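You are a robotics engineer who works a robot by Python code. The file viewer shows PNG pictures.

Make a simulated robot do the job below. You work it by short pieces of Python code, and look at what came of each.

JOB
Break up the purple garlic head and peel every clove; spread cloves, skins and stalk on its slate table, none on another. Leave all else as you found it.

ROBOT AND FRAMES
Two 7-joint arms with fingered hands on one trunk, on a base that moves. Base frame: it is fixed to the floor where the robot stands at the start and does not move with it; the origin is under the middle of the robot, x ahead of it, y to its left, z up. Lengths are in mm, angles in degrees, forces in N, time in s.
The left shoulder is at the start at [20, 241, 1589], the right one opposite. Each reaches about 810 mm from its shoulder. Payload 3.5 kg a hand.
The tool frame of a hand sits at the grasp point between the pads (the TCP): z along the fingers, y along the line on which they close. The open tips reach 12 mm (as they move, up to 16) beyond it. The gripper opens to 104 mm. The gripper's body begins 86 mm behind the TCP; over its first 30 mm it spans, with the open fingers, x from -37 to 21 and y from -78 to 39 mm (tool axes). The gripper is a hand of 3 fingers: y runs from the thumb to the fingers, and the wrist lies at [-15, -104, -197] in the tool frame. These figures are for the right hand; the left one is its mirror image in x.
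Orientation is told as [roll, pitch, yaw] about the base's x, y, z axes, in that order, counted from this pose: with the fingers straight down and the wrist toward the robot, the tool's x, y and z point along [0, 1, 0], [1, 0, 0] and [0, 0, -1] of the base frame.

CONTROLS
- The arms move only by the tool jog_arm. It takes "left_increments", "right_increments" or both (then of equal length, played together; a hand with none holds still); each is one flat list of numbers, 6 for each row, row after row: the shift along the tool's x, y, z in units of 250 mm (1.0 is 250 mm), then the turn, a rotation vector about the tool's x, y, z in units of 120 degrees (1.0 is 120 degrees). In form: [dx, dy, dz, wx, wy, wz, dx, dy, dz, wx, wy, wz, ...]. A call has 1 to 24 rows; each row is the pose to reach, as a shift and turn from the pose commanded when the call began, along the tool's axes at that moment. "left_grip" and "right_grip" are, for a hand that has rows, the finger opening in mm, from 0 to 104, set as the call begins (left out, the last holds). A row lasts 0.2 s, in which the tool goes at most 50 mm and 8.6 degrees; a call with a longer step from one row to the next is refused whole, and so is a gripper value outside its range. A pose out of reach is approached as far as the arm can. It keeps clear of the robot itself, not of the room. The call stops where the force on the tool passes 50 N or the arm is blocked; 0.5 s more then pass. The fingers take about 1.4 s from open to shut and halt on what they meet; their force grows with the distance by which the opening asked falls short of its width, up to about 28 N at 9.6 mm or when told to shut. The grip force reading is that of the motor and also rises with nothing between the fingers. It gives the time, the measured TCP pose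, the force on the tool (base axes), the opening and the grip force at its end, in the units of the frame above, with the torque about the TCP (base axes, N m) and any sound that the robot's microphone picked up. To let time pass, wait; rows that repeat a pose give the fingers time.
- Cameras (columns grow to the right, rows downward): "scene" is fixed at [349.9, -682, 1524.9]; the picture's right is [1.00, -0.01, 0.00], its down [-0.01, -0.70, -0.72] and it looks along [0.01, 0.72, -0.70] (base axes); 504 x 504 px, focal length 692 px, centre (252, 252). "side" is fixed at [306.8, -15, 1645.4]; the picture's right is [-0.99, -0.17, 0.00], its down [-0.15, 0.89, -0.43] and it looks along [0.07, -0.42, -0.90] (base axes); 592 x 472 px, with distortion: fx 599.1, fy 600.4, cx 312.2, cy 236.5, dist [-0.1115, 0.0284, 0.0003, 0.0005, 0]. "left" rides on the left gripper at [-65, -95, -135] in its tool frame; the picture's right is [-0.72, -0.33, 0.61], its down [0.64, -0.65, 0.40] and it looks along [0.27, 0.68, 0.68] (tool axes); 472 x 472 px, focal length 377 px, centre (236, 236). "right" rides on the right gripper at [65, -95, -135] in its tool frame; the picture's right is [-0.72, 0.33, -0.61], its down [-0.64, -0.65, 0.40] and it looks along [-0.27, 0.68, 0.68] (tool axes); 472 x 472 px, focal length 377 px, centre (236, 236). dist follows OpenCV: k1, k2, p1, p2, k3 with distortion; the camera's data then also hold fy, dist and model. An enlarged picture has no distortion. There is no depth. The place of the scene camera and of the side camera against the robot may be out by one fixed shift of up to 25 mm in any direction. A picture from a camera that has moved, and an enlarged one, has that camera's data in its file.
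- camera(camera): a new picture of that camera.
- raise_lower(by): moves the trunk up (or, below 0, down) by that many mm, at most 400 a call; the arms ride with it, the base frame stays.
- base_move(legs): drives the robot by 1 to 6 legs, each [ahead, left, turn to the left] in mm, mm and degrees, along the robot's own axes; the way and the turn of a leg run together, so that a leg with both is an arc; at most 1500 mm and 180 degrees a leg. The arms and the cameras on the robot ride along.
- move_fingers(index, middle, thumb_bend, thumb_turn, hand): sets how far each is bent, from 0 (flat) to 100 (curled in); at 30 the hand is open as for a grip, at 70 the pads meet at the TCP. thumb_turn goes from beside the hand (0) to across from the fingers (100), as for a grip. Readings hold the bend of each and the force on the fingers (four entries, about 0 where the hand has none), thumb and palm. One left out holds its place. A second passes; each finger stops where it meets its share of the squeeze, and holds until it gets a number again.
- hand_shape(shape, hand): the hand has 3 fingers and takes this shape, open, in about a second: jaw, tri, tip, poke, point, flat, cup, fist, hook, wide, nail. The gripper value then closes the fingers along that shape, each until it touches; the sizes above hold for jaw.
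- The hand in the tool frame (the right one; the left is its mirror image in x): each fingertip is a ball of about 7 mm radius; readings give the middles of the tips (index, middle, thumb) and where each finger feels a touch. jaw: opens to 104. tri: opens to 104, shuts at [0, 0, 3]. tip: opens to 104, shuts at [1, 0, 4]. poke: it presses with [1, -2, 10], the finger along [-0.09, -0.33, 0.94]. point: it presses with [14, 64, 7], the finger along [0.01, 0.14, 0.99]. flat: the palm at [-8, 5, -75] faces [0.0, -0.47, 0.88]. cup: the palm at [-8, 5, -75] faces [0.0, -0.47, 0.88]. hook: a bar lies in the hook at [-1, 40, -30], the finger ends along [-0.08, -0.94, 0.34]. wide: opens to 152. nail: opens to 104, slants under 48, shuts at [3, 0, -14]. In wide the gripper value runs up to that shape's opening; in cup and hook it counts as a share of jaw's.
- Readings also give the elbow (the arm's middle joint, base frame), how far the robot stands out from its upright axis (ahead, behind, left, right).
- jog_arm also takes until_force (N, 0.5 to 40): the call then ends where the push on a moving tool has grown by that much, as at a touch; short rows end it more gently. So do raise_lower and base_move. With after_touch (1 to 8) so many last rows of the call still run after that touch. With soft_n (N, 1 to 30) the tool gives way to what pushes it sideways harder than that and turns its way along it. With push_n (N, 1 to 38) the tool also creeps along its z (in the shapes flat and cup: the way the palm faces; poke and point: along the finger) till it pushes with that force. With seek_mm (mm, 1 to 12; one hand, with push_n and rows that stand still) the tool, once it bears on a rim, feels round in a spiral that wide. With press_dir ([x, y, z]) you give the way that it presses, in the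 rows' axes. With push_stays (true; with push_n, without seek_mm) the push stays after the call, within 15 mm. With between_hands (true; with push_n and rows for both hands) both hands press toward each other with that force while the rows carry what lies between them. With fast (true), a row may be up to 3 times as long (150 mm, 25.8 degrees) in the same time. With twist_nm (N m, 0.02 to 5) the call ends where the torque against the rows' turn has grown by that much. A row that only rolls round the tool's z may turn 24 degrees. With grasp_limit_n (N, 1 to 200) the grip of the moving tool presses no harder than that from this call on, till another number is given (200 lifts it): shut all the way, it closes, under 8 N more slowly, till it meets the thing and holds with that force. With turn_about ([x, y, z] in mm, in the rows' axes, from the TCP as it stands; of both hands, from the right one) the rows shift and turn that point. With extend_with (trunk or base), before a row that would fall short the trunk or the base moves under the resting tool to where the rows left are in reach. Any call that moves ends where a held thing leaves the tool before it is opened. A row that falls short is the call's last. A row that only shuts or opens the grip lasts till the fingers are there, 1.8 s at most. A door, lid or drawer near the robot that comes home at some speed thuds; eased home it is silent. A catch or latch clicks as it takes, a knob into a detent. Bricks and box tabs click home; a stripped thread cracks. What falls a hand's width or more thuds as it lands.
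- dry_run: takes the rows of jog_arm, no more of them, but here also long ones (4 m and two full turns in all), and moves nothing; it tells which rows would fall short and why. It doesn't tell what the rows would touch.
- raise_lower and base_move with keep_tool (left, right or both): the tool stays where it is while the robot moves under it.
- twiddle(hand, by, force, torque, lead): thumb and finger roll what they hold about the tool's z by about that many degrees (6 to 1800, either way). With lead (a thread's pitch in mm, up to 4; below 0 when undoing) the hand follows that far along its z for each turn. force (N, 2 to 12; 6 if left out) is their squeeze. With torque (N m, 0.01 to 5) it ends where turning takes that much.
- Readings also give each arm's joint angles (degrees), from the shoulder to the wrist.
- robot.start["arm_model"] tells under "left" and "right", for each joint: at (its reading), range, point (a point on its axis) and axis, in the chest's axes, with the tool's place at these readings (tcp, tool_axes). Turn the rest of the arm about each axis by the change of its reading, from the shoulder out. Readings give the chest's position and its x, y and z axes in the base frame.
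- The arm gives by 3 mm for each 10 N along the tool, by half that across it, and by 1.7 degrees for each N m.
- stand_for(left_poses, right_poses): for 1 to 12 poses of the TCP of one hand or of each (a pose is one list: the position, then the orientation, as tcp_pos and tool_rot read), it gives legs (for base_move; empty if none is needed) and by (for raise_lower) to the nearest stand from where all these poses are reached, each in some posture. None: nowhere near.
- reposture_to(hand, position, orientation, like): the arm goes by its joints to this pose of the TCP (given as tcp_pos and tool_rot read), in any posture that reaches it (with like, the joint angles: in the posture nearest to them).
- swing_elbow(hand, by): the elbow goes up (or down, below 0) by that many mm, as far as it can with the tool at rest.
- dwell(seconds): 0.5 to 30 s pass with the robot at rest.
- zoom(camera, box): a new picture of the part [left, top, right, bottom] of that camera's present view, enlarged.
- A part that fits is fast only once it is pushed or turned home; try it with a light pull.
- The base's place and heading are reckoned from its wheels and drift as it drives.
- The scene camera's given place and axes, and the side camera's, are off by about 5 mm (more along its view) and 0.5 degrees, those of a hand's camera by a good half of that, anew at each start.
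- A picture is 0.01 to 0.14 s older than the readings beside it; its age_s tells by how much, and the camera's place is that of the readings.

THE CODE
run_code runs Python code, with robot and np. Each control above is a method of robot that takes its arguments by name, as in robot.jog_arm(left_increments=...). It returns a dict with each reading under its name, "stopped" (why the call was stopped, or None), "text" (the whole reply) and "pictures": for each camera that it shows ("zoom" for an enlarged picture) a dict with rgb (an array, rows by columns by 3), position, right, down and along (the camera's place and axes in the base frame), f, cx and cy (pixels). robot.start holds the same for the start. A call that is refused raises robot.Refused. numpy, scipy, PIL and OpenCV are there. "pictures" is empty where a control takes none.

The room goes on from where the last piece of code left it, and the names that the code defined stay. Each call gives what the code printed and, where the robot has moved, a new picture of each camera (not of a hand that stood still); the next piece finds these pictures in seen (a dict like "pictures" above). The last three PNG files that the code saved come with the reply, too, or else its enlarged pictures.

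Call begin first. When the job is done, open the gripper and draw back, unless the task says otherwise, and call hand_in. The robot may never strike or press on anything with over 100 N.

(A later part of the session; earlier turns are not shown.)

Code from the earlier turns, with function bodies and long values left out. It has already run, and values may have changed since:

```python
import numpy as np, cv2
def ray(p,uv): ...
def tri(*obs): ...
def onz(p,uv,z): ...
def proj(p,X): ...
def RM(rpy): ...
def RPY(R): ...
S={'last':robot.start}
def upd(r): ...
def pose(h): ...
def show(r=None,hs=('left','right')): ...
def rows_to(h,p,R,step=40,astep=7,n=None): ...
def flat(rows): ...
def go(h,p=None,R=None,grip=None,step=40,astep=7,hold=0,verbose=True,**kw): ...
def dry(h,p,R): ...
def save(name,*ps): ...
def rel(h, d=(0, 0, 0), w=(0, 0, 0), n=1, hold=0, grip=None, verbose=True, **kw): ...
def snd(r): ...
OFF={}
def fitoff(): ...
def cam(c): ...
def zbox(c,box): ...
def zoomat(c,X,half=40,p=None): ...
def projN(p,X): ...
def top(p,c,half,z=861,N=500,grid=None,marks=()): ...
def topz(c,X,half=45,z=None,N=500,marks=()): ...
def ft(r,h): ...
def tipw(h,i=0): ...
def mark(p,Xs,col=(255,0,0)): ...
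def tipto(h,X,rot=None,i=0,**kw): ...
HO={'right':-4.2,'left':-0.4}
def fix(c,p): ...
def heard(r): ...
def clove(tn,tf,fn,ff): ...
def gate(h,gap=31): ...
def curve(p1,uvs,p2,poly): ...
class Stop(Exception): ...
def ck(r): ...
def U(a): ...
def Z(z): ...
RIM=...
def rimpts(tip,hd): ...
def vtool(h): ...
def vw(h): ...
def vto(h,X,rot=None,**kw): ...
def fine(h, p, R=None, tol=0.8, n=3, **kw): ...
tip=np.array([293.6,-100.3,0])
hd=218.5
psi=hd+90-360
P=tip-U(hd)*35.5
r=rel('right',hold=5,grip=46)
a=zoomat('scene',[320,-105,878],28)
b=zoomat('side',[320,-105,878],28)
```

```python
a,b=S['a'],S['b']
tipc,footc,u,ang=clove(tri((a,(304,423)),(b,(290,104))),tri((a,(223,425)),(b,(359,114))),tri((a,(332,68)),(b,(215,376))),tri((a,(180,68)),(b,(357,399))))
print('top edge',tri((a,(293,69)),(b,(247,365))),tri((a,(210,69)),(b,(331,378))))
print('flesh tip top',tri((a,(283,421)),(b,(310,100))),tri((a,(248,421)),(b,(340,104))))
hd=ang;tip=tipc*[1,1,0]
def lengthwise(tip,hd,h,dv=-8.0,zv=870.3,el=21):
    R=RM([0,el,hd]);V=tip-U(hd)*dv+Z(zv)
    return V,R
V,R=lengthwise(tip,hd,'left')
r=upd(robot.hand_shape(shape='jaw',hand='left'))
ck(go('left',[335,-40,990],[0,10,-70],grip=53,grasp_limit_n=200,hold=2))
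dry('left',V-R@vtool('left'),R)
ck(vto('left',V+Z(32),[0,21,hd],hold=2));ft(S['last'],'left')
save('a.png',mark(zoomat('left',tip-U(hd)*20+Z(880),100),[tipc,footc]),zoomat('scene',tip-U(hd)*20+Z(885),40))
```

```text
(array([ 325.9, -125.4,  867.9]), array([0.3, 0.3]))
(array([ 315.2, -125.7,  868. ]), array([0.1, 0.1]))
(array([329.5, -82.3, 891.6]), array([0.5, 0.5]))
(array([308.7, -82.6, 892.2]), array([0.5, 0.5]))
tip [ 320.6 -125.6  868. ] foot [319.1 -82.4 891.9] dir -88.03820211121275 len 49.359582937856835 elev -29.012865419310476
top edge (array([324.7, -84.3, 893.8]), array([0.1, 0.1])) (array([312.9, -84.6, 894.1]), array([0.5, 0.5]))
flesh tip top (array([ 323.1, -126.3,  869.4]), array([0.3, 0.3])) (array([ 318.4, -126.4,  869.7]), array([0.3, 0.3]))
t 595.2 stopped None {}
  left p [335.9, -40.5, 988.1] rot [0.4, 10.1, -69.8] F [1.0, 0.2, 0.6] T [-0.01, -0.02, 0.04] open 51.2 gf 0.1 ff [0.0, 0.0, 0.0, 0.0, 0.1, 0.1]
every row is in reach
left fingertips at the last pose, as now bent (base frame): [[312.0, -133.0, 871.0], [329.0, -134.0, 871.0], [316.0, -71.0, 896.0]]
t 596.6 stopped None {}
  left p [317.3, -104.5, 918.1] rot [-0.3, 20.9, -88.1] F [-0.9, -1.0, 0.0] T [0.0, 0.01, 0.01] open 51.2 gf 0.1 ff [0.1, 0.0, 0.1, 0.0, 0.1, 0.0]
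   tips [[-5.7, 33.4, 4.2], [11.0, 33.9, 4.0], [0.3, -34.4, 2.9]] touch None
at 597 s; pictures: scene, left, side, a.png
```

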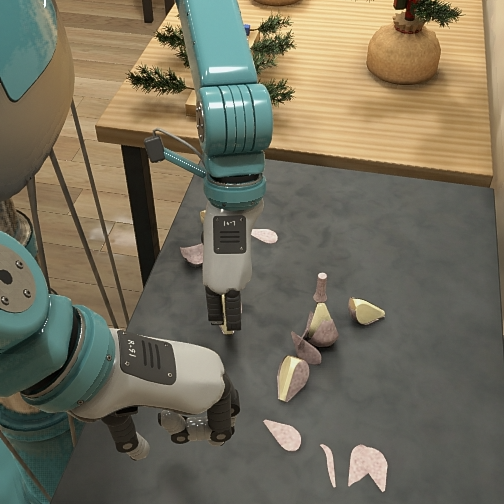

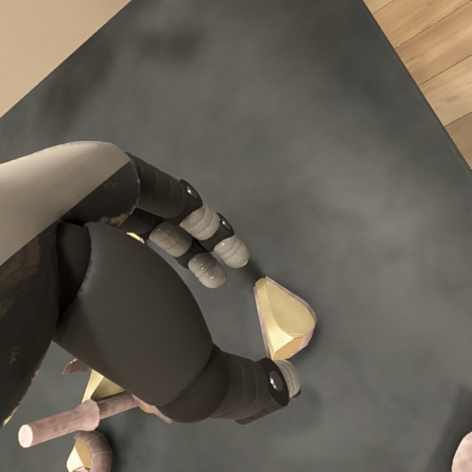

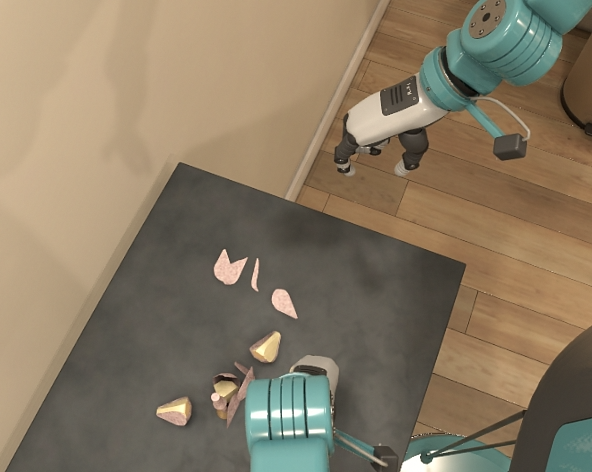

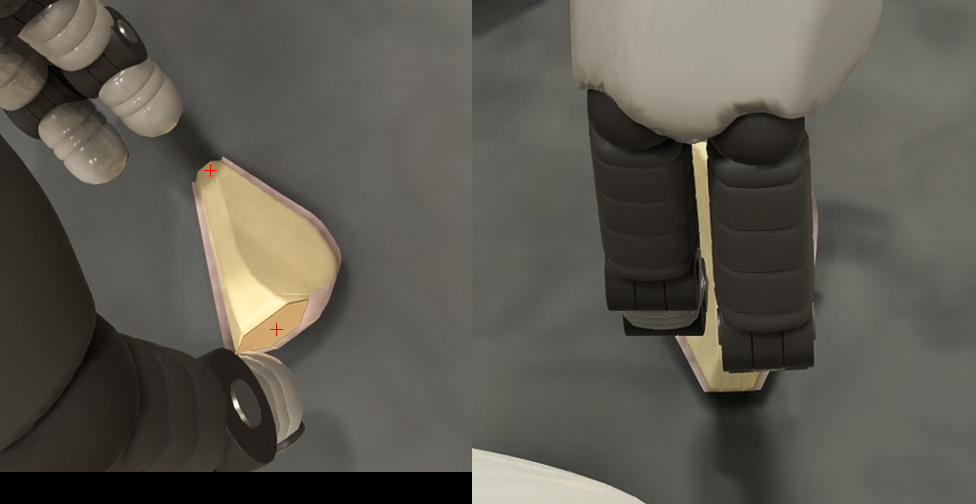

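```python
V,R=lengthwise(tip,hd,'left',dv=-9)
rot=[0,20,hd-2]
ck(vto('left',V+[0.8,0,10],rot,step=6,until_force=3))
r=vto('left',V+[0.8,0,-3],rot,step=1.5,until_force=2);ft(r,'left');print(vw('left'),tipw('left',2))
save('a.png',mark(zoomat('left',tip-U(hd)*20+Z(880),100),[tipc,footc]),zoomat('scene',tip-U(hd)*10+Z(880),30),zoomat('right',tip-U(hd)*10+Z(880),45))
```

```text
t 597.9 stopped None {}
  left p [319.5, -104.4, 895.2] rot [0.0, 19.7, -90.1] F [0.0, -0.4, 0.5] T [0.01, -0.03, 0.05] open 51.2 gf 0.0 ff [0.0, 0.0, 0.0, 0.1, 0.0, 0.1]
t 600.0 stopped None {}
  left p [319.6, -103.8, 884.6] rot [0.1, 20.2, -90.2] F [-0.1, -0.4, 0.1] T [-0.03, -0.01, 0.0] open 51.2 gf 0.0 ff [0.1, 0.0, 0.0, 0.0, 0.0, 0.0]
   tips [[-5.7, 33.4, 4.2], [11.0, 33.9, 4.0], [0.3, -34.4, 2.9]] touch None
[ 322.2 -134.   869.1] [320.  -70.5 893.8]
at 600 s; pictures: scene, left, side, a.png
```

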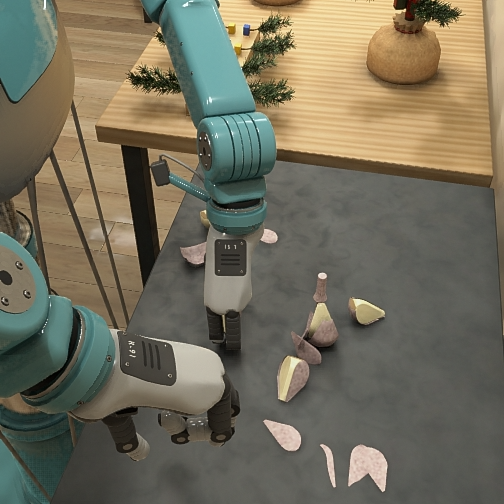

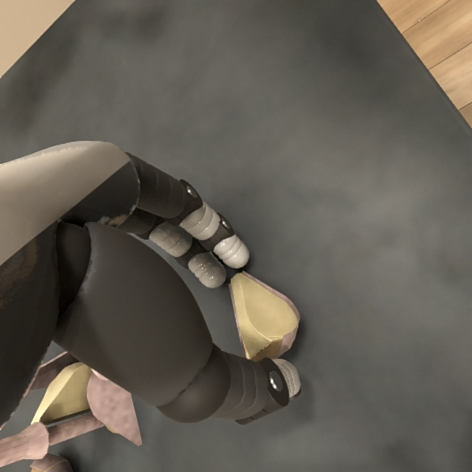

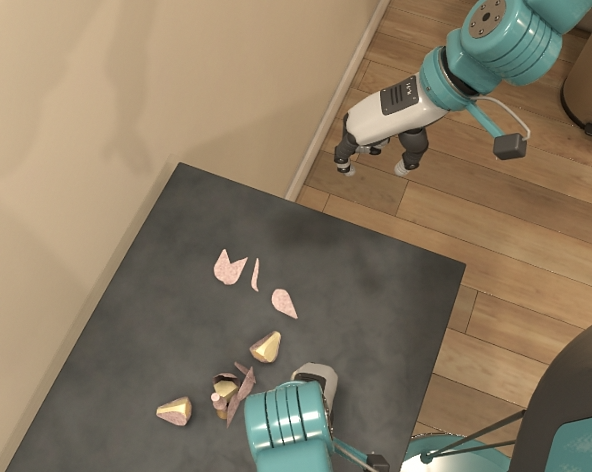

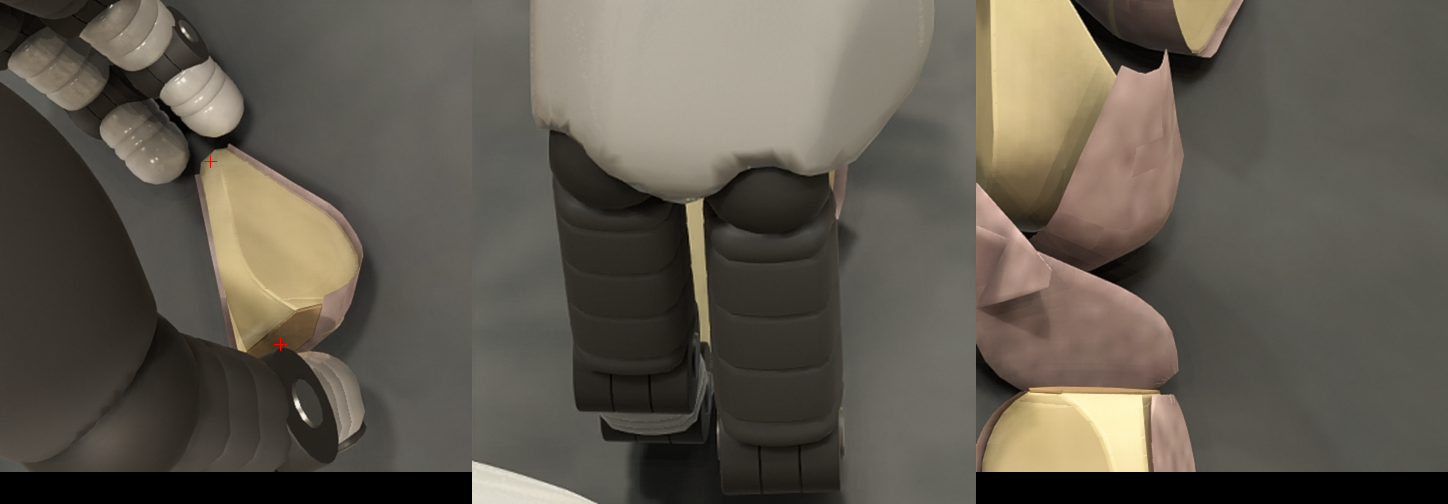

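```python
r=rel('left',Z(-1.5),n=2,hold=1,until_force=2);ft(r,'left');print(vw('left'))
R=pose('left')[1]
r=rel('left',R[:,1]*1.5,n=2,hold=5,grip=36,grasp_limit_n=4);ft(r,'left');print(vw('left'),heard(r))
save('a.png',zoomat('left',tip-U(hd)*20+Z(880),100))
```

```text
t 600.8 stopped None {}
  left p [318.7, -103.1, 882.4] rot [0.1, 20.2, -90.0] F [1.2, -0.7, 1.3] T [-0.05, 0.0, 0.02] open 51.5 gf 0.1 ff [1.2, 0.1, 0.0, 0.0, 0.1, 0.0]
   tips [[-5.7, 33.4, 4.2], [11.0, 33.9, 4.0], [0.3, -34.4, 2.9]] touch [[-10.4, 35.0, 12.8], None, None]
[ 321.4 -133.3  866.9]
t 602.8 stopped None {}
  left p [318.3, -104.6, 881.6] rot [0.2, 20.3, -90.0] F [0.2, 1.2, 1.4] T [0.03, 0.0, -0.01] open 39.0 gf 4.2 ff [1.3, 2.1, 0.0, 0.0, 3.5, 0.0]
   tips [[-6.2, 25.5, 4.3], [11.7, 27.3, 3.7], [0.5, -27.9, 3.5]] touch [[-1.4, 26.4, 9.2], [7.9, 27.2, 9.9], [-0.1, -21.7, 6.1]]
[ 321.1 -128.   868.7] None
at 603 s; pictures: scene, left, side, a.png
```

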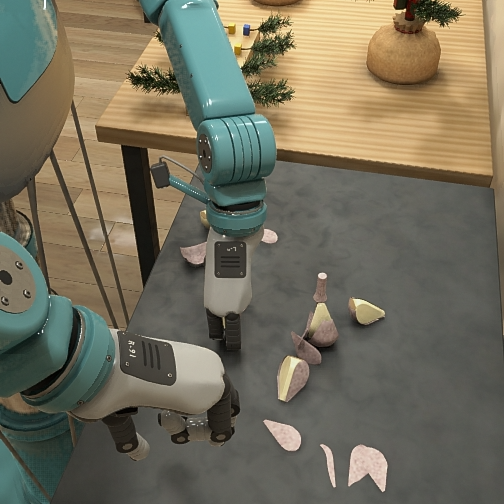

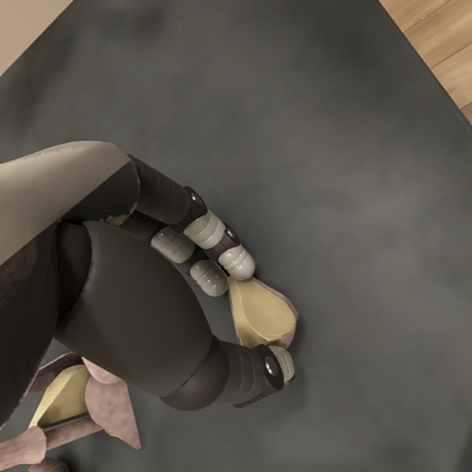

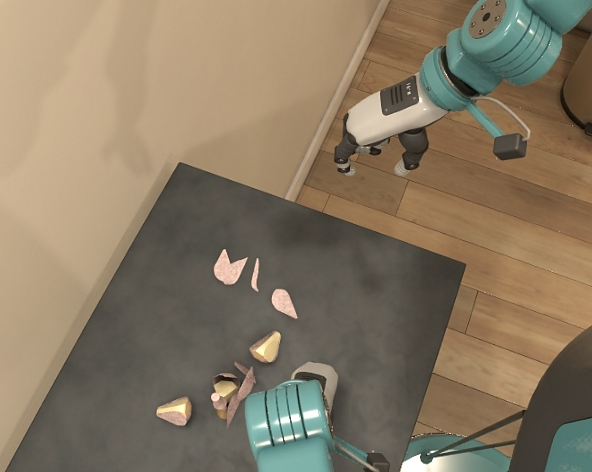

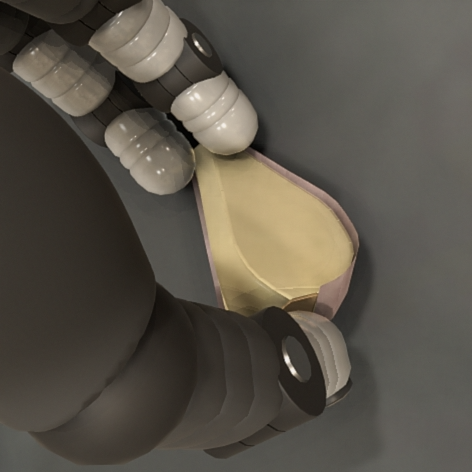

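```python
r=rel('left',Z(2.5),n=1,hold=5,grip=56)
ck(rel('left',Z(45),n=5))
ck(go('left',[320,-20,960],[0,0,-10],grip=12,grasp_limit_n=200,hold=2))
save('b.png',topz('scene',[320,-105,868],40),topz('side',[320,-105,868],40))
# height check of the camera calibration on a plate that lies flush with the table
a=zoomat('scene',[432,-305,861],30);b=zoomat('side',[432,-305,861],30);S['a'],S['b']=a,b;save('a.png',a,b)
```

```text
t 604.1 stopped None {}
  left p [318.9, -104.6, 884.5] rot [0.2, 20.3, -90.0] F [-0.2, 0.5, 1.0] T [0.01, 0.0, 0.0] open 54.6 gf 0.0 ff [0.4, 0.0, 0.1, 0.0, 0.0, 0.0]
t 605.6 stopped None {}
  left p [317.4, -104.1, 929.4] rot [0.2, 20.3, -90.0] F [0.1, -0.2, -0.1] T [-0.02, -0.02, -0.01] open 54.8 gf 0.1 ff [0.0, 0.1, 0.0, 0.0, 0.0, 0.1]
t 608.4 stopped None {}
  left p [321.3, -21.0, 960.1] rot [-0.1, 0.0, -9.9] F [-0.7, 0.2, 0.2] T [0.03, -0.01, 0.0] open 13.1 gf 0.0 ff [0.0, 0.0, 0.0, 0.1, 0.0, 0.0]
at 608 s; pictures: scene, left, side, b.png, a.png
```

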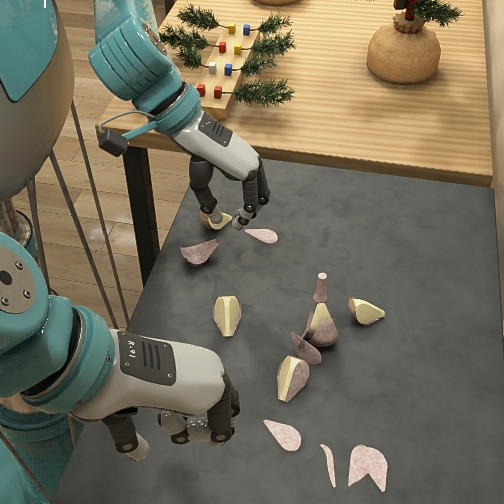

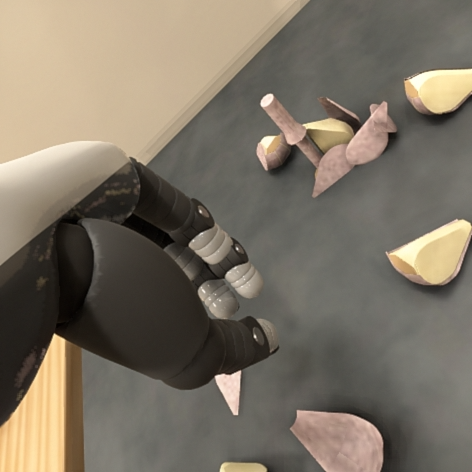

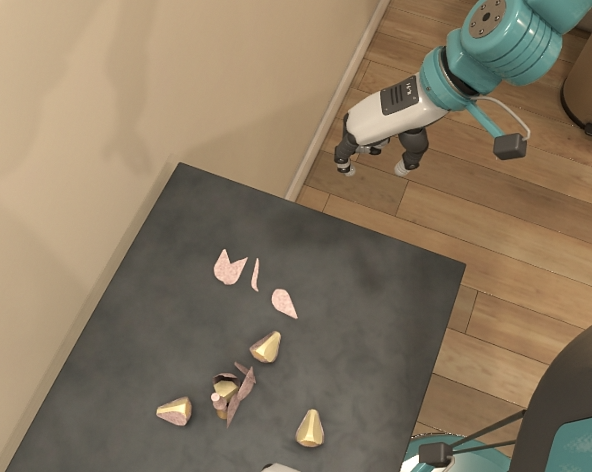

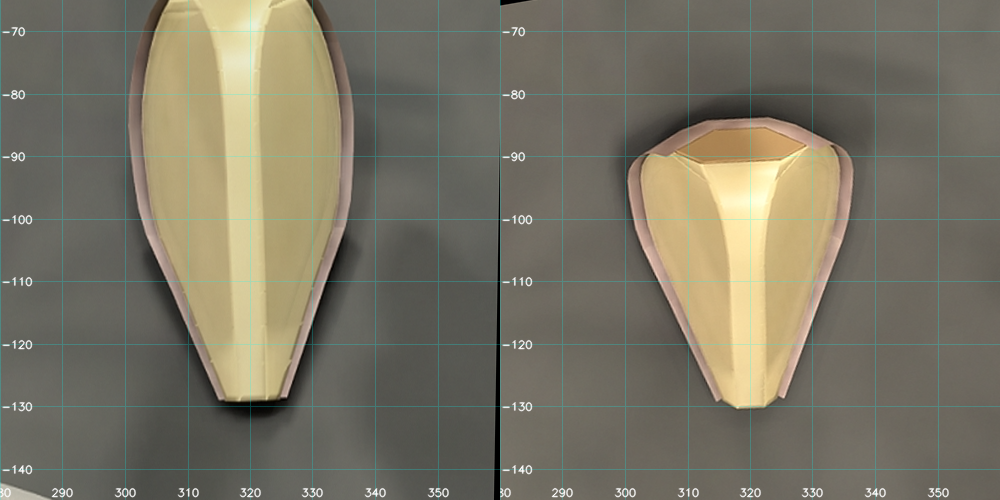

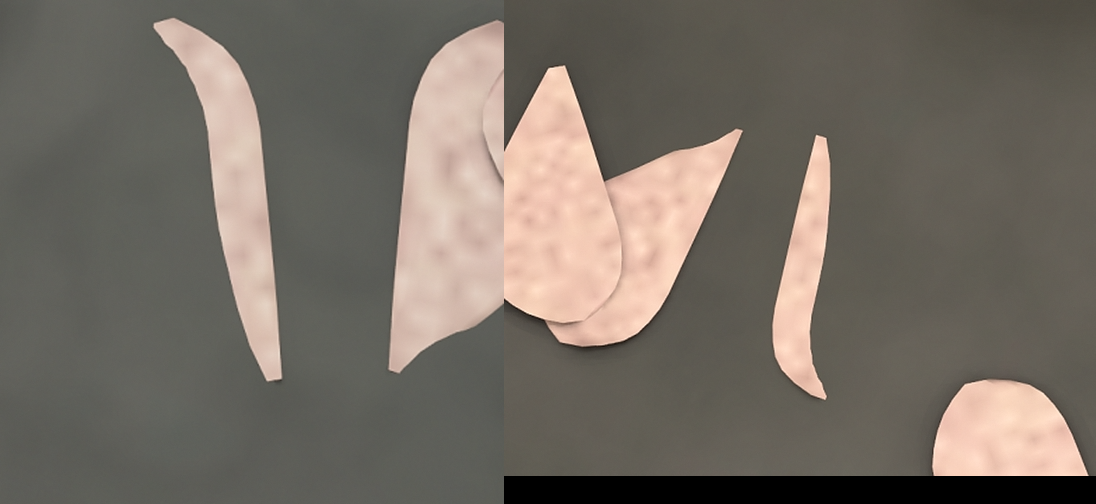

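```python
a,b=S['a'],S['b']
print(tri((a,(268,381)),(b,(323,138))),tri((a,(154,25)),(b,(321,399))),tri((a,(399,373)),(b,(233,129))))
tip=np.array([320.5,-129.5,0]);hd=272.5;psi=hd+90-360
X=tip-U(hd)*33
ck(go('left',X+Z(912),[0,0,psi],hold=1))
r=ck(go('left',X-U(hd)*1+Z(894),[0,0,psi],step=3,until_force=3))
r=go('left',X-U(hd)*4+Z(886),[0,0,psi],step=1,until_force=3);ft(r,'left')
a=zoomat('left',X+Z(885),90)
r=rel('left',-U(hd)*7+Z(-2),n=8,hold=1,until_force=3);ft(r,'left')
save('a.png',a,zoomat('left',X+Z(885),90),zoomat('scene',X+Z(885),32))
```

```text
(array([ 431.6, -323.3,  865.4]), array([0.5, 0.5])) (array([ 421.7, -275. ,  865. ]), array([0.5, 0.5])) (array([ 447.7, -322.3,  865.2]), array([0.6, 0.6]))
t 609.7 stopped None {}
  left p [319.3, -95.3, 911.7] rot [0.2, 0.1, 2.4] F [0.1, 0.1, -0.2] T [-0.03, -0.02, -0.01] open 13.2 gf 0.1 ff [0.1, 0.0, 0.1, 0.0, 0.1, 0.1]
t 611.5 stopped stopped in row 6 (left hand): the force on the tool changed by as much as was asked; the commanded pose now lies on the row's line, as far along as the tool got {}
  left p [320.4, -95.6, 898.3] rot [0.1, 0.1, 2.8] F [0.2, 1.3, 1.1] T [-0.01, 0.02, 0.01] open 13.0 gf 0.2 ff [0.0, 1.7, 0.0, 0.0, 0.0, 0.1]
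Traceback (most recent call last):
  File "code154", line 6, in <module>
    r=ck(go('left',X-U(hd)*1+Z(894),[0,0,psi],step=3,until_force=3))
  File "code121", line 3, in ck
    if r['stopped']: raise Stop(r['stopped'])
                     ^^^^^^^^^^^^^^^^^^^^^^^^
Stop: stopped in row 6 (left hand): the force on the tool changed by as much as was asked; the commanded pose now lies on the row's line, as far along as the tool got
at 612 s; pictures: scene, left, side
```

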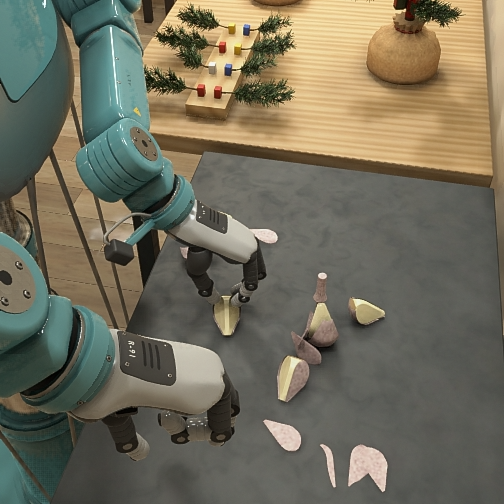

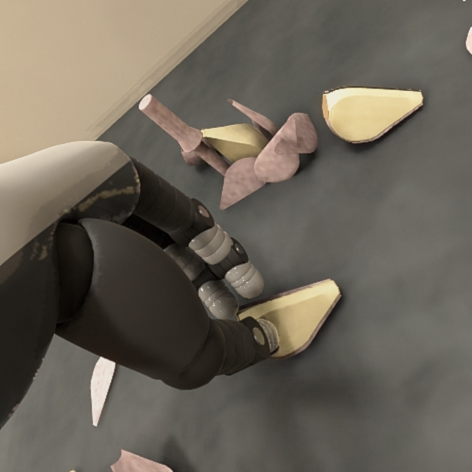

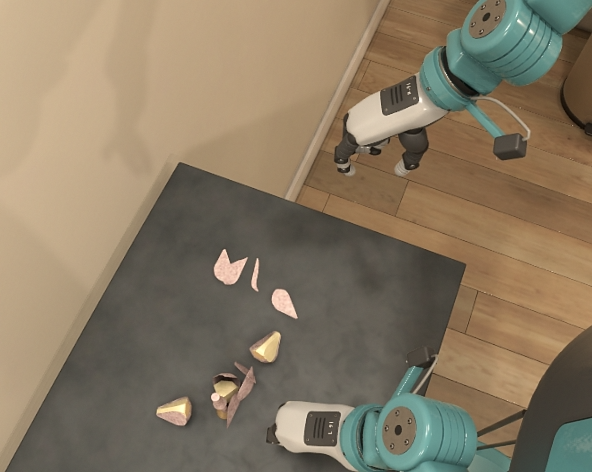

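```python
ck(rel('left',Z(40),n=5))
ck(go('left',[340,90,1000],[0,0,-20],hold=1))
from scipy import ndimage
def parallax(x,y,half=35,z=859):
    A=topz('scene',[x,y,z],half,N=280).astype(float);B=topz('side',[x,y,z],half,N=280).astype(float)
    return A,B
def rect(c,x,y,half,z,N=280):
    p=cam(c);P=np.array([x,y,z],float)
    pts=np.array([proj(p,P+[a*half,b*half,0]) for a in(-1,1) for b in(-1,1)])
    H,W=p['rgb'].shape[:2];lo=pts.min(0);hi=pts.max(0);m=(lo+hi)/2;h=min(max((hi-lo).max()/2,20),H/2-1);m=np.clip(m,[h,h],[W-h,H-h])
    q=zbox(c,[m[0]-h,m[1]-h,m[0]+h,m[1]+h]);s=2*half/N
    xs=x+(np.arange(N)+.5-N/2)*s;ys=y-(np.arange(N)+.5-N/2)*s
    u,v=projN(q,np.stack([*np.meshgrid(xs,ys),np.full((N,N),float(z))],-1))
    return cv2.remap(np.ascontiguousarray(q['rgb']),(u-.5).astype('f4'),(v-.5).astype('f4'),cv2.INTER_CUBIC).astype('f4').mean(2)
def shift(x,y,half=35,z=859):
    A=rect('scene',x,y,half,z);B=rect('side',x,y,half,z);s=2*half/280
    f=lambda I:(ndimage.gaussian_filter(I,3)-ndimage.gaussian_filter(I,16)).astype('f4')
    A,B=f(A),f(B);m=45
    C=cv2.matchTemplate(A,B[m:-m,m:-m],cv2.TM_CCOEFF_NORMED);j,i=np.unravel_index(C.argmax(),C.shape)
    return (i-m)*s,-(j-m)*s,C.max()
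for x,y in [(255,-100),(330,-200),(370,-75),(500,-200),(560,-110),(520,-280)]:print(x,y,np.round(shift(x,y,28),2))
```

```text
t 612.9 stopped None {}
  left p [318.4, -96.6, 936.5] rot [0.0, 0.2, 2.8] F [-0.3, 0.3, 0.0] T [0.0, 0.0, 0.0] open 12.8 gf 0.2 ff [0.0, 0.0, 0.1, 0.1, 0.1, 0.0]
t 614.6 stopped None {}
  left p [341.4, 89.9, 1003.3] rot [0.2, -0.4, -20.3] F [0.1, -0.8, 0.5] T [0.04, 0.0, -0.01] open 12.8 gf 0.0 ff [0.0, 0.0, 0.0, 0.1, 0.1, 0.0]
255 -100 [3.8 4.8 0.2]
330 -200 [ 9.  -6.8  0.2]
370 -75 [-0.4  5.2  0.5]
500 -200 [-1.2  5.2  0.9]
560 -110 [-1.   4.6  0.9]
520 -280 [-1.8  5.   0.8]
at 615 s; pictures: scene, left, side, 1248_zoom.png, 1250_zoom.png, 1252_zoom.png
```

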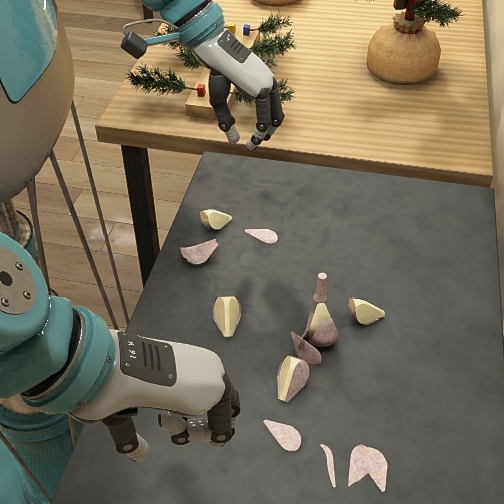

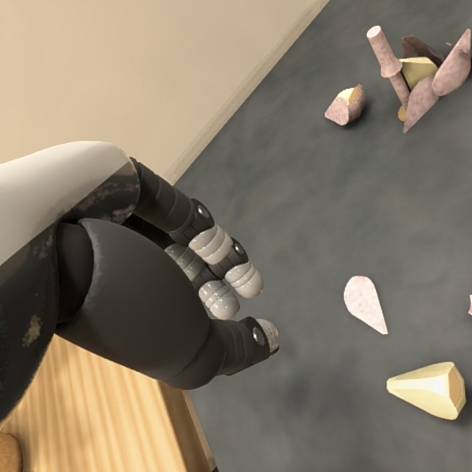

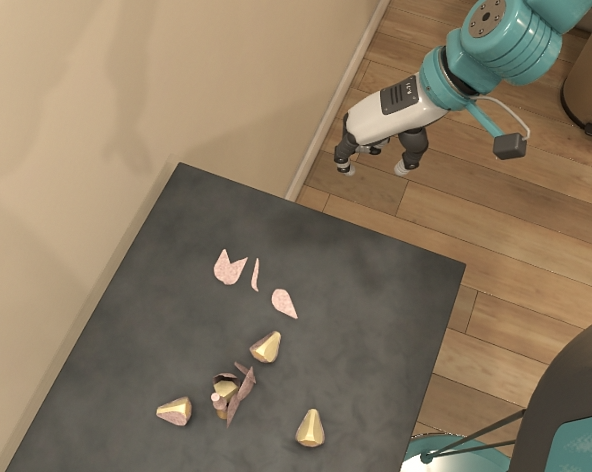

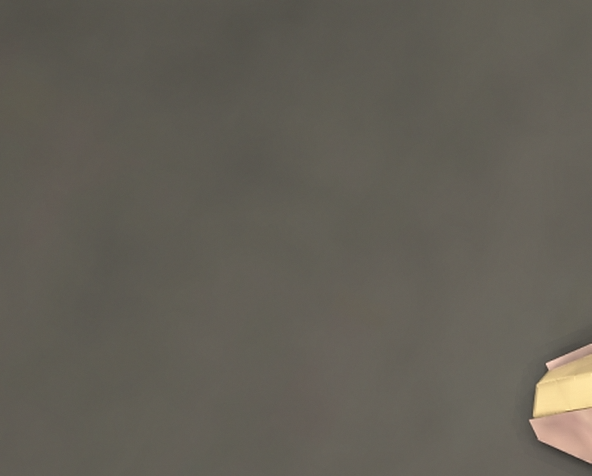

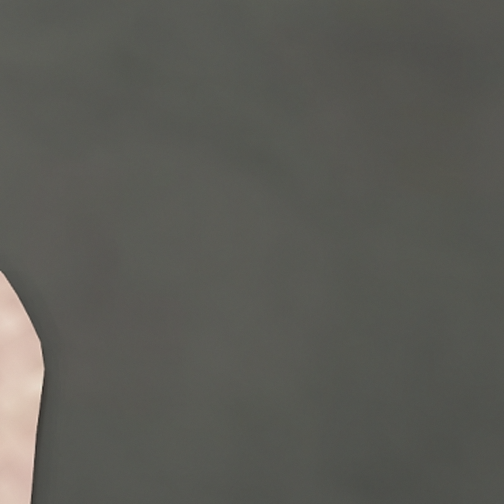

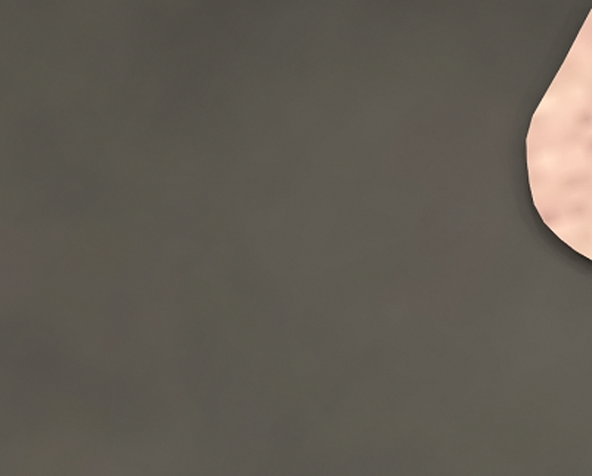

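```python
OFF['side']=OFF['side']+[0,0,-5];OFF['scene']=OFF['scene']+[0,0,-5];RIM[:,2]-=5
ZT=859
p=zoomat('right',pose('right')[0],110)
save('a.png',mark(p,[tipw('right',0),tipw('right',2)]))
save('b.png',topz('scene',[320,-108,863],40),topz('side',[320,-108,863],40))
```

```text
at 615 s; pictures: a.png, b.png
```

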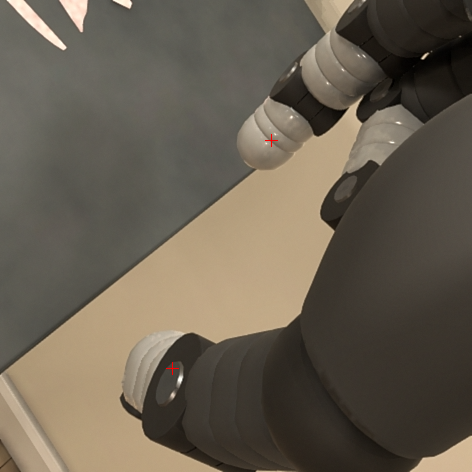

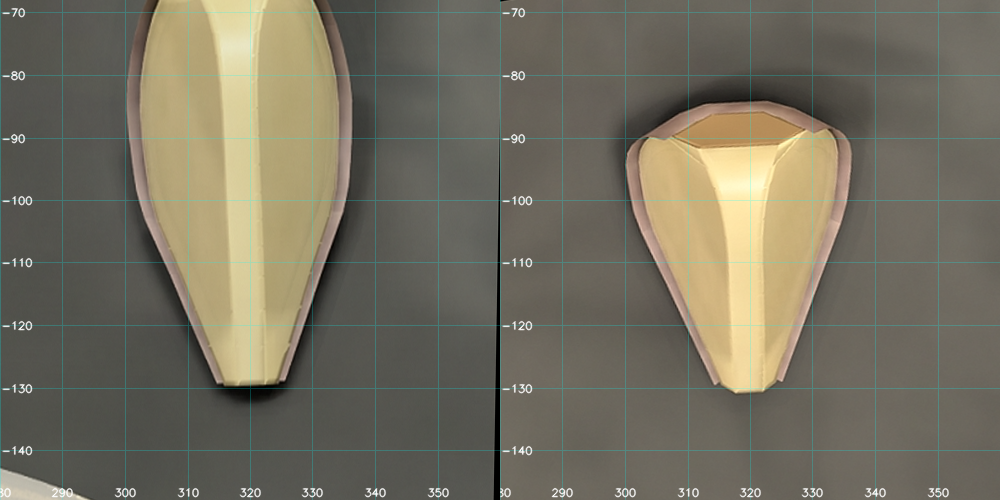

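```python
HO['right']=-2.5
tip=np.array([320,-129.3,0]);hd=272.5;psi=hd+90-360
P=tip-U(hd)*37.5
ck(go('right',P+Z(930),[0,0,psi],grip=46,grasp_limit_n=200))
ck(go('right',P+Z(880),[0,0,psi],step=8,until_force=3))
r=go('right',P+Z(868),[0,0,psi],step=1.5,until_force=2);ft(r,'right')
a=zoomat('right',P+Z(877),90)
e=P-pose('right')[0];e[2]=0.8
r=rel('right',e,n=1,hold=6,grip=20,grasp_limit_n=3);ft(r,'right');print(heard(r))
save('a.png',mark(a,rimpts(tip,hd)),zoomat('right',P+Z(877),90),zoomat('left',P+Z(877),45))
```

```text
t 616.6 stopped None {}
  right p [317.5, -91.5, 931.6] rot [-0.2, -0.2, 2.5] F [0.2, -0.2, 0.3] T [0.01, 0.01, 0.01] open 46.0 gf 0.1 ff [0.0, 0.1, 0.0, 0.0, 0.1, 0.0]
t 619.0 stopped None {}
  right p [318.6, -92.1, 878.4] rot [0.1, 0.4, 2.5] F [0.5, 0.3, -0.7] T [0.01, 0.04, 0.0] open 46.0 gf 0.1 ff [0.1, 0.0, 0.0, 0.0, 0.0, 0.0]
t 620.9 stopped stopped in row 7 (right hand): the force on the tool changed by as much as was asked; the commanded pose now lies on the row's line, as far along as the tool got {}
  right p [319.8, -92.9, 872.4] rot [0.1, -0.3, 2.4] F [-1.1, 0.3, 1.5] T [0.02, -0.03, 0.05] open 45.8 gf 0.1 ff [1.6, 0.0, 0.0, 0.1, 0.0, 0.0]
   tips [[0.4, 28.6, 4.2], [-9.2, -4.7, -46.7], [0.8, -31.1, 3.5]] touch [[3.3, 32.9, 11.1], None, None]
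t 622.6 stopped stopped in row 7 (right hand): the held thing left the tool; the commanded pose is now the measured one {}
  right p [319.2, -90.4, 872.0] rot [0.1, -0.2, 2.4] F [0.2, 0.4, -0.2] T [0.02, -0.03, -0.04] open 23.8 gf 2.8 ff [0.1, 0.0, 0.1, 0.0, 0.0, 0.0]
   tips [[1.4, 13.5, 2.7], [-7.8, -3.8, -52.1], [0.4, -18.6, 1.5]] touch None
None
at 623 s; pictures: scene, right, side, a.png
```

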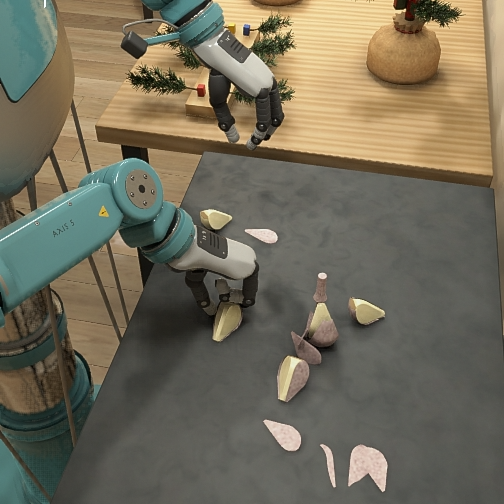

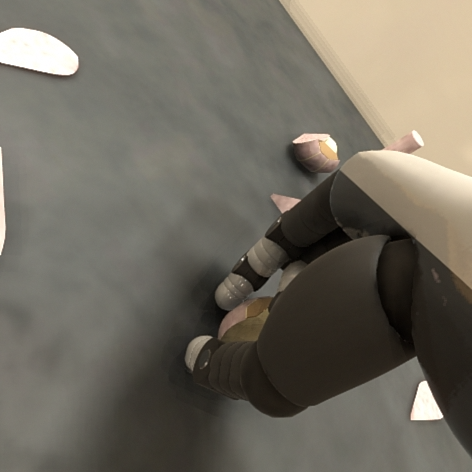

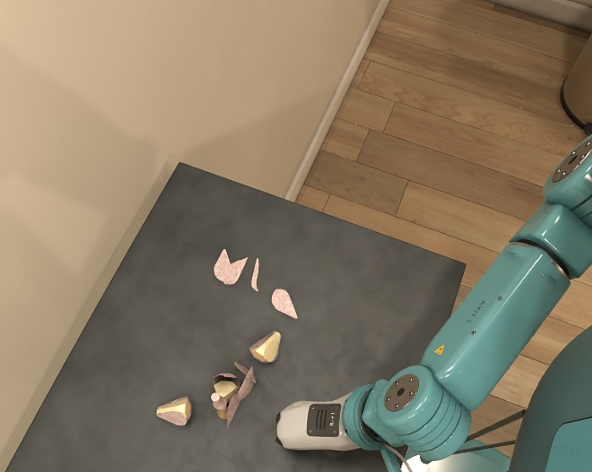

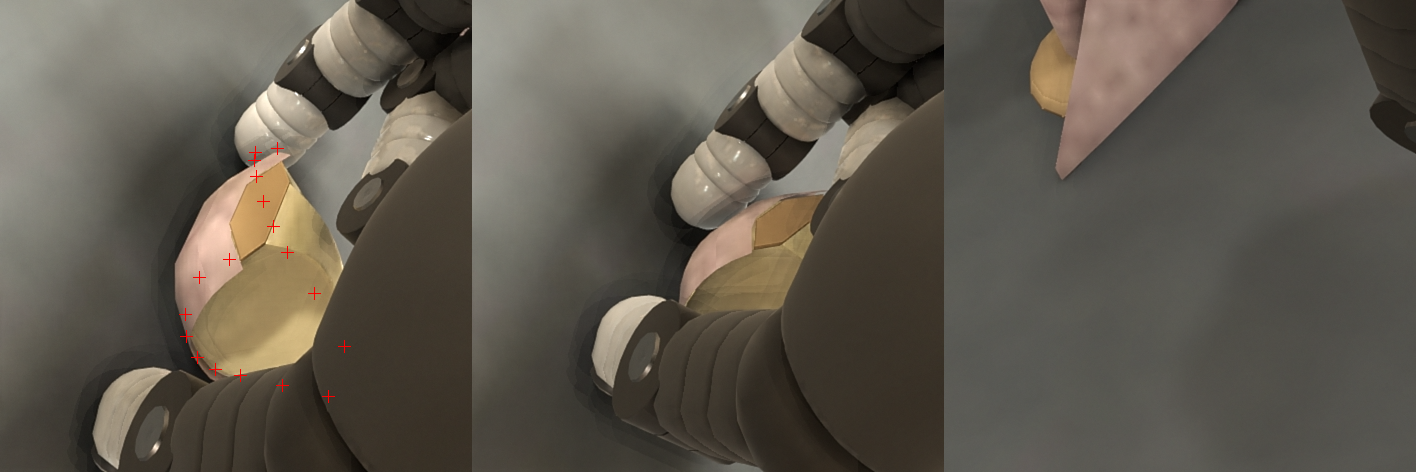

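```python
import time;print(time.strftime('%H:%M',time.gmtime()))
ck(rel('right',(0,6,45),n=5))
ck(go('right',[285,-385,1060],[0,0,10],grip=12,grasp_limit_n=200))
from scipy.optimize import least_squares
# clove model in its tip-down pose: (d from tip, w, z over table)
MC=[(d,s*w,z-ZT) for d,w,z in RIM for s in(1,-1)]+[(-1,s*2.4,5.6) for s in(1,-1)]+[(41,s*6,30) for s in(1,-1)]+[(35,s*3,29.5) for s in (1,-1)]+[(30,s*3,27) for s in (1,-1)]
MC+=[(1,s*2,1.5) for s in(1,-1)]+[(29,s*6,0.5) for s in(1,-1)]+[(38,s*6.5,5) for s in(1,-1)]+[(44,s*6,13) for s in(1,-1)]+[(47,s*4.5,22.5) for s in(1,-1)]
MC=np.array(MC,float)
def cpts(q,M=None):
    M=MC if M is None else np.array(M,float)
    x,y,hd,pt=q[:4];c,s=np.cos(np.radians(pt)),np.sin(np.radians(pt))
    def rot(M):
        d=M[:,0]-29;z=M[:,2];return d*c+z*s,-d*s+z*c
    d,z=rot(M);z=z-rot(MC)[1].min()+0.5+(q[4] if len(q)>4 else 0)
    return np.array([x,y,ZT])-d[:,None]*U(hd)+M[:,1:2]*U(hd+90)+z[:,None]*[0,0,1]
def seg(p,X):
    I=cv2.GaussianBlur(p['rgb'].astype('f4'),(0,0),1.2)
    m=((I[...,0]-I[...,2]>24)&(I[...,0]-I[...,2]>0.2*I[...,0]))|(I[...,0]-I[...,1]>9+0.03*I[...,0])
    m=cv2.morphologyEx(m.astype('u1'),cv2.MORPH_OPEN,np.ones((3,3)))
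    n,L,st,ce=cv2.connectedComponentsWithStats(m);u=np.array(proj(p,X))
    k=min([i for i in range(1,n) if st[i,4]>1500],key=lambda i:np.linalg.norm(ce[i]-u))
    return cv2.convexHull(np.argwhere(L==k)[:,::-1].astype('f4'))[:,0]+.5
DIRS=np.array([[np.cos(a),np.sin(a)] for a in np.linspace(0,2*np.pi,48,endpoint=False)])
def fitc(x,y,hd=None,cams=('scene','side'),name='f.png',half=34):
    X=np.array([x,y,873.]);ps=[zoomat(c,X,half if c in('scene','side') else 80) for c in cams]
    sup=[(seg(p,X)@DIRS.T).max(0) for p in ps]
    sc=[p['f']/np.linalg.norm(p['position']-X) for p in ps]
    def res(q):
        W=cpts(q);return np.concatenate([((np.stack(projN(p,W),-1)@DIRS.T).max(0)-s)/k for p,s,k in zip(ps,sup,sc)]+[[q[4]*.7]])
    best=min((least_squares(res,[x,y,h,pt,0],loss='soft_l1',f_scale=.6) for h in ([hd] if hd is not None else range(0,360,45)) for pt in(0,31,65)),key=lambda o:o.cost)
    q=best.x;q[2]%=360
    T=cpts(q,[(0,0,4)])[0];F=cpts(q,[(43.5,0,26.5)])[0]
    print('pivot %.1f %.1f hd %.1f pitch %.1f dz %.1f rms %.2f'%(*q,np.sqrt(np.mean(best.fun**2))),'tip',T,'foot',F)
    ims=[]
    for p in ps:
        im=np.ascontiguousarray(p['rgb']).copy();cv2.polylines(im,[cv2.convexHull(np.stack(projN(p,cpts(q)),-1).astype('i4'))],True,(0,255,0),1);ims.append(mark({**p,'rgb':im},[T,F]))
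    if name:save(name,*ims)
    return q,T,F
q,T,F=fitc(318,-110)
```

```text
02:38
t 623.6 stopped stopped in row 3 (right hand): the held thing left the tool; the commanded pose is now the measured one {}
  right p [318.8, -89.1, 884.0] rot [0.1, -0.2, 2.4] F [-0.1, 0.2, 0.5] T [-0.04, 0.01, 0.02] open 19.3 gf 0.0 ff [0.1, 0.1, 0.0, 0.1, 0.0, 0.0]
Traceback (most recent call last):
  File "code158", line 2, in <module>
    ck(rel('right',(0,6,45),n=5))
    ~~^^^^^^^^^^^^^^^^^^^^^^^^^^^
  File "code121", line 3, in ck
    if r['stopped']: raise Stop(r['stopped'])
                     ^^^^^^^^^^^^^^^^^^^^^^^^
Stop: stopped in row 3 (right hand): the held thing left the tool; the commanded pose is now the measured one
at 624 s; pictures: scene, right, side
```

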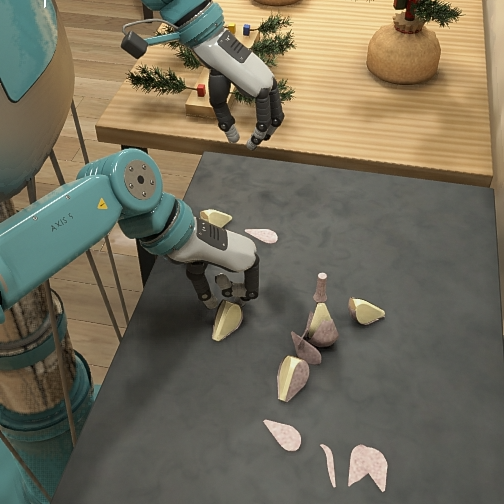

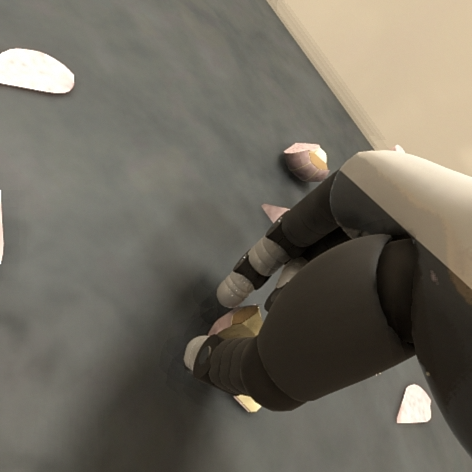

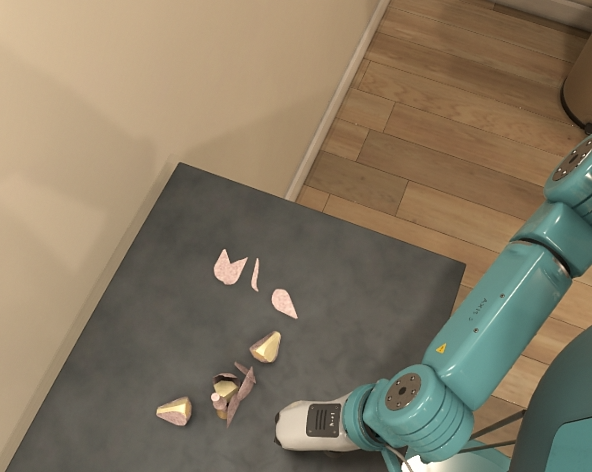

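```python
ck(rel('right',(0,4,40),n=4))
ck(go('right',[270,-400,1070],[0,0,10],grip=12,grasp_limit_n=200))
from scipy.optimize import least_squares
# clove model in its tip-down pose: (d from tip, w, z over table)
MC=[(d,s*w,z-ZT) for d,w,z in RIM for s in(1,-1)]+[(-1,s*2.4,5.6) for s in(1,-1)]+[(41,s*6,30) for s in(1,-1)]+[(35,s*3,29.5) for s in (1,-1)]+[(30,s*3,27) for s in (1,-1)]
MC+=[(1,s*2,1.5) for s in(1,-1)]+[(29,s*6,0.5) for s in(1,-1)]+[(38,s*6.5,5) for s in(1,-1)]+[(44,s*6,13) for s in(1,-1)]+[(47,s*4.5,22.5) for s in(1,-1)]
MC=np.array(MC,float)
def cpts(q,M=None):
    M=MC if M is None else np.array(M,float)
    x,y,hd,pt=q[:4];c,s=np.cos(np.radians(pt)),np.sin(np.radians(pt))
    def rot(M):
        d=M[:,0]-29;z=M[:,2];return d*c+z*s,-d*s+z*c
    d,z=rot(M);z=z-rot(MC)[1].min()+0.5+(q[4] if len(q)>4 else 0)
    return np.array([x,y,ZT])-d[:,None]*U(hd)+M[:,1:2]*U(hd+90)+z[:,None]*[0,0,1]
def seg(p,X):
    I=cv2.GaussianBlur(p['rgb'].astype('f4'),(0,0),1.2)
    m=((I[...,0]-I[...,2]>24)&(I[...,0]-I[...,2]>0.2*I[...,0]))|(I[...,0]-I[...,1]>9+0.03*I[...,0])
    m=cv2.morphologyEx(m.astype('u1'),cv2.MORPH_OPEN,np.ones((3,3)))
    n,L,st,ce=cv2.connectedComponentsWithStats(m);u=np.array(proj(p,X))
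    k=min([i for i in range(1,n) if st[i,4]>1500],key=lambda i:np.linalg.norm(ce[i]-u))
    return cv2.convexHull(np.argwhere(L==k)[:,::-1].astype('f4'))[:,0]+.5
DIRS=np.array([[np.cos(a),np.sin(a)] for a in np.linspace(0,2*np.pi,48,endpoint=False)])
def fitc(x,y,hd=None,cams=('scene','side'),name='f.png',half=34):
    X=np.array([x,y,873.]);ps=[zoomat(c,X,half if c in('scene','side') else 80) for c in cams]
    sup=[(seg(p,X)@DIRS.T).max(0) for p in ps]
    sc=[p['f']/np.linalg.norm(p['position']-X) for p in ps]
    def res(q):
        W=cpts(q);return np.concatenate([((np.stack(projN(p,W),-1)@DIRS.T).max(0)-s)/k for p,s,k in zip(ps,sup,sc)]+[[q[4]*.7]])
    best=min((least_squares(res,[x,y,h,pt,0],loss='soft_l1',f_scale=.6) for h in ([hd] if hd is not None else range(0,360,45)) for pt in(0,31,65)),key=lambda o:o.cost)
    q=best.x;q[2]%=360
    T=cpts(q,[(0,0,4)])[0];F=cpts(q,[(43.5,0,26.5)])[0]
    print('pivot %.1f %.1f hd %.1f pitch %.1f dz %.1f rms %.2f'%(*q,np.sqrt(np.mean(best.fun**2))),'tip',T,'foot',F)
    ims=[]
    for p in ps:
        im=np.ascontiguousarray(p['rgb']).copy();cv2.polylines(im,[cv2.convexHull(np.stack(projN(p,cpts(q)),-1).astype('i4'))],True,(0,255,0),1);ims.append(mark({**p,'rgb':im},[T,F]))
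    if name:save(name,*ims)
    return q,T,F
q,T,F=fitc(318,-110)
```

```text
t 624.9 stopped None {}
  right p [318.3, -83.9, 922.2] rot [0.1, -0.2, 2.4] F [-0.5, -0.4, -0.5] T [-0.02, -0.01, -0.01] open 19.3 gf 0.1 ff [0.0, 0.1, 0.0, 0.0, 0.0, 0.0]
t 627.3 stopped None {}
  right p [268.8, -402.0, 1069.9] rot [0.2, -0.2, 10.2] F [-0.5, 0.0, -0.4] T [-0.04, -0.04, -0.04] open 11.3 gf 0.2 ff [0.0, 0.1, 0.0, 0.0, 0.0, 0.0]
pivot 318.4 -108.7 hd 244.5 pitch 1.6 dz -0.1 rms 0.41 tip [ 306.  -134.8  863.7] foot [324.9 -94.9 885. ]
at 627 s; pictures: scene, right, side, f.png
```

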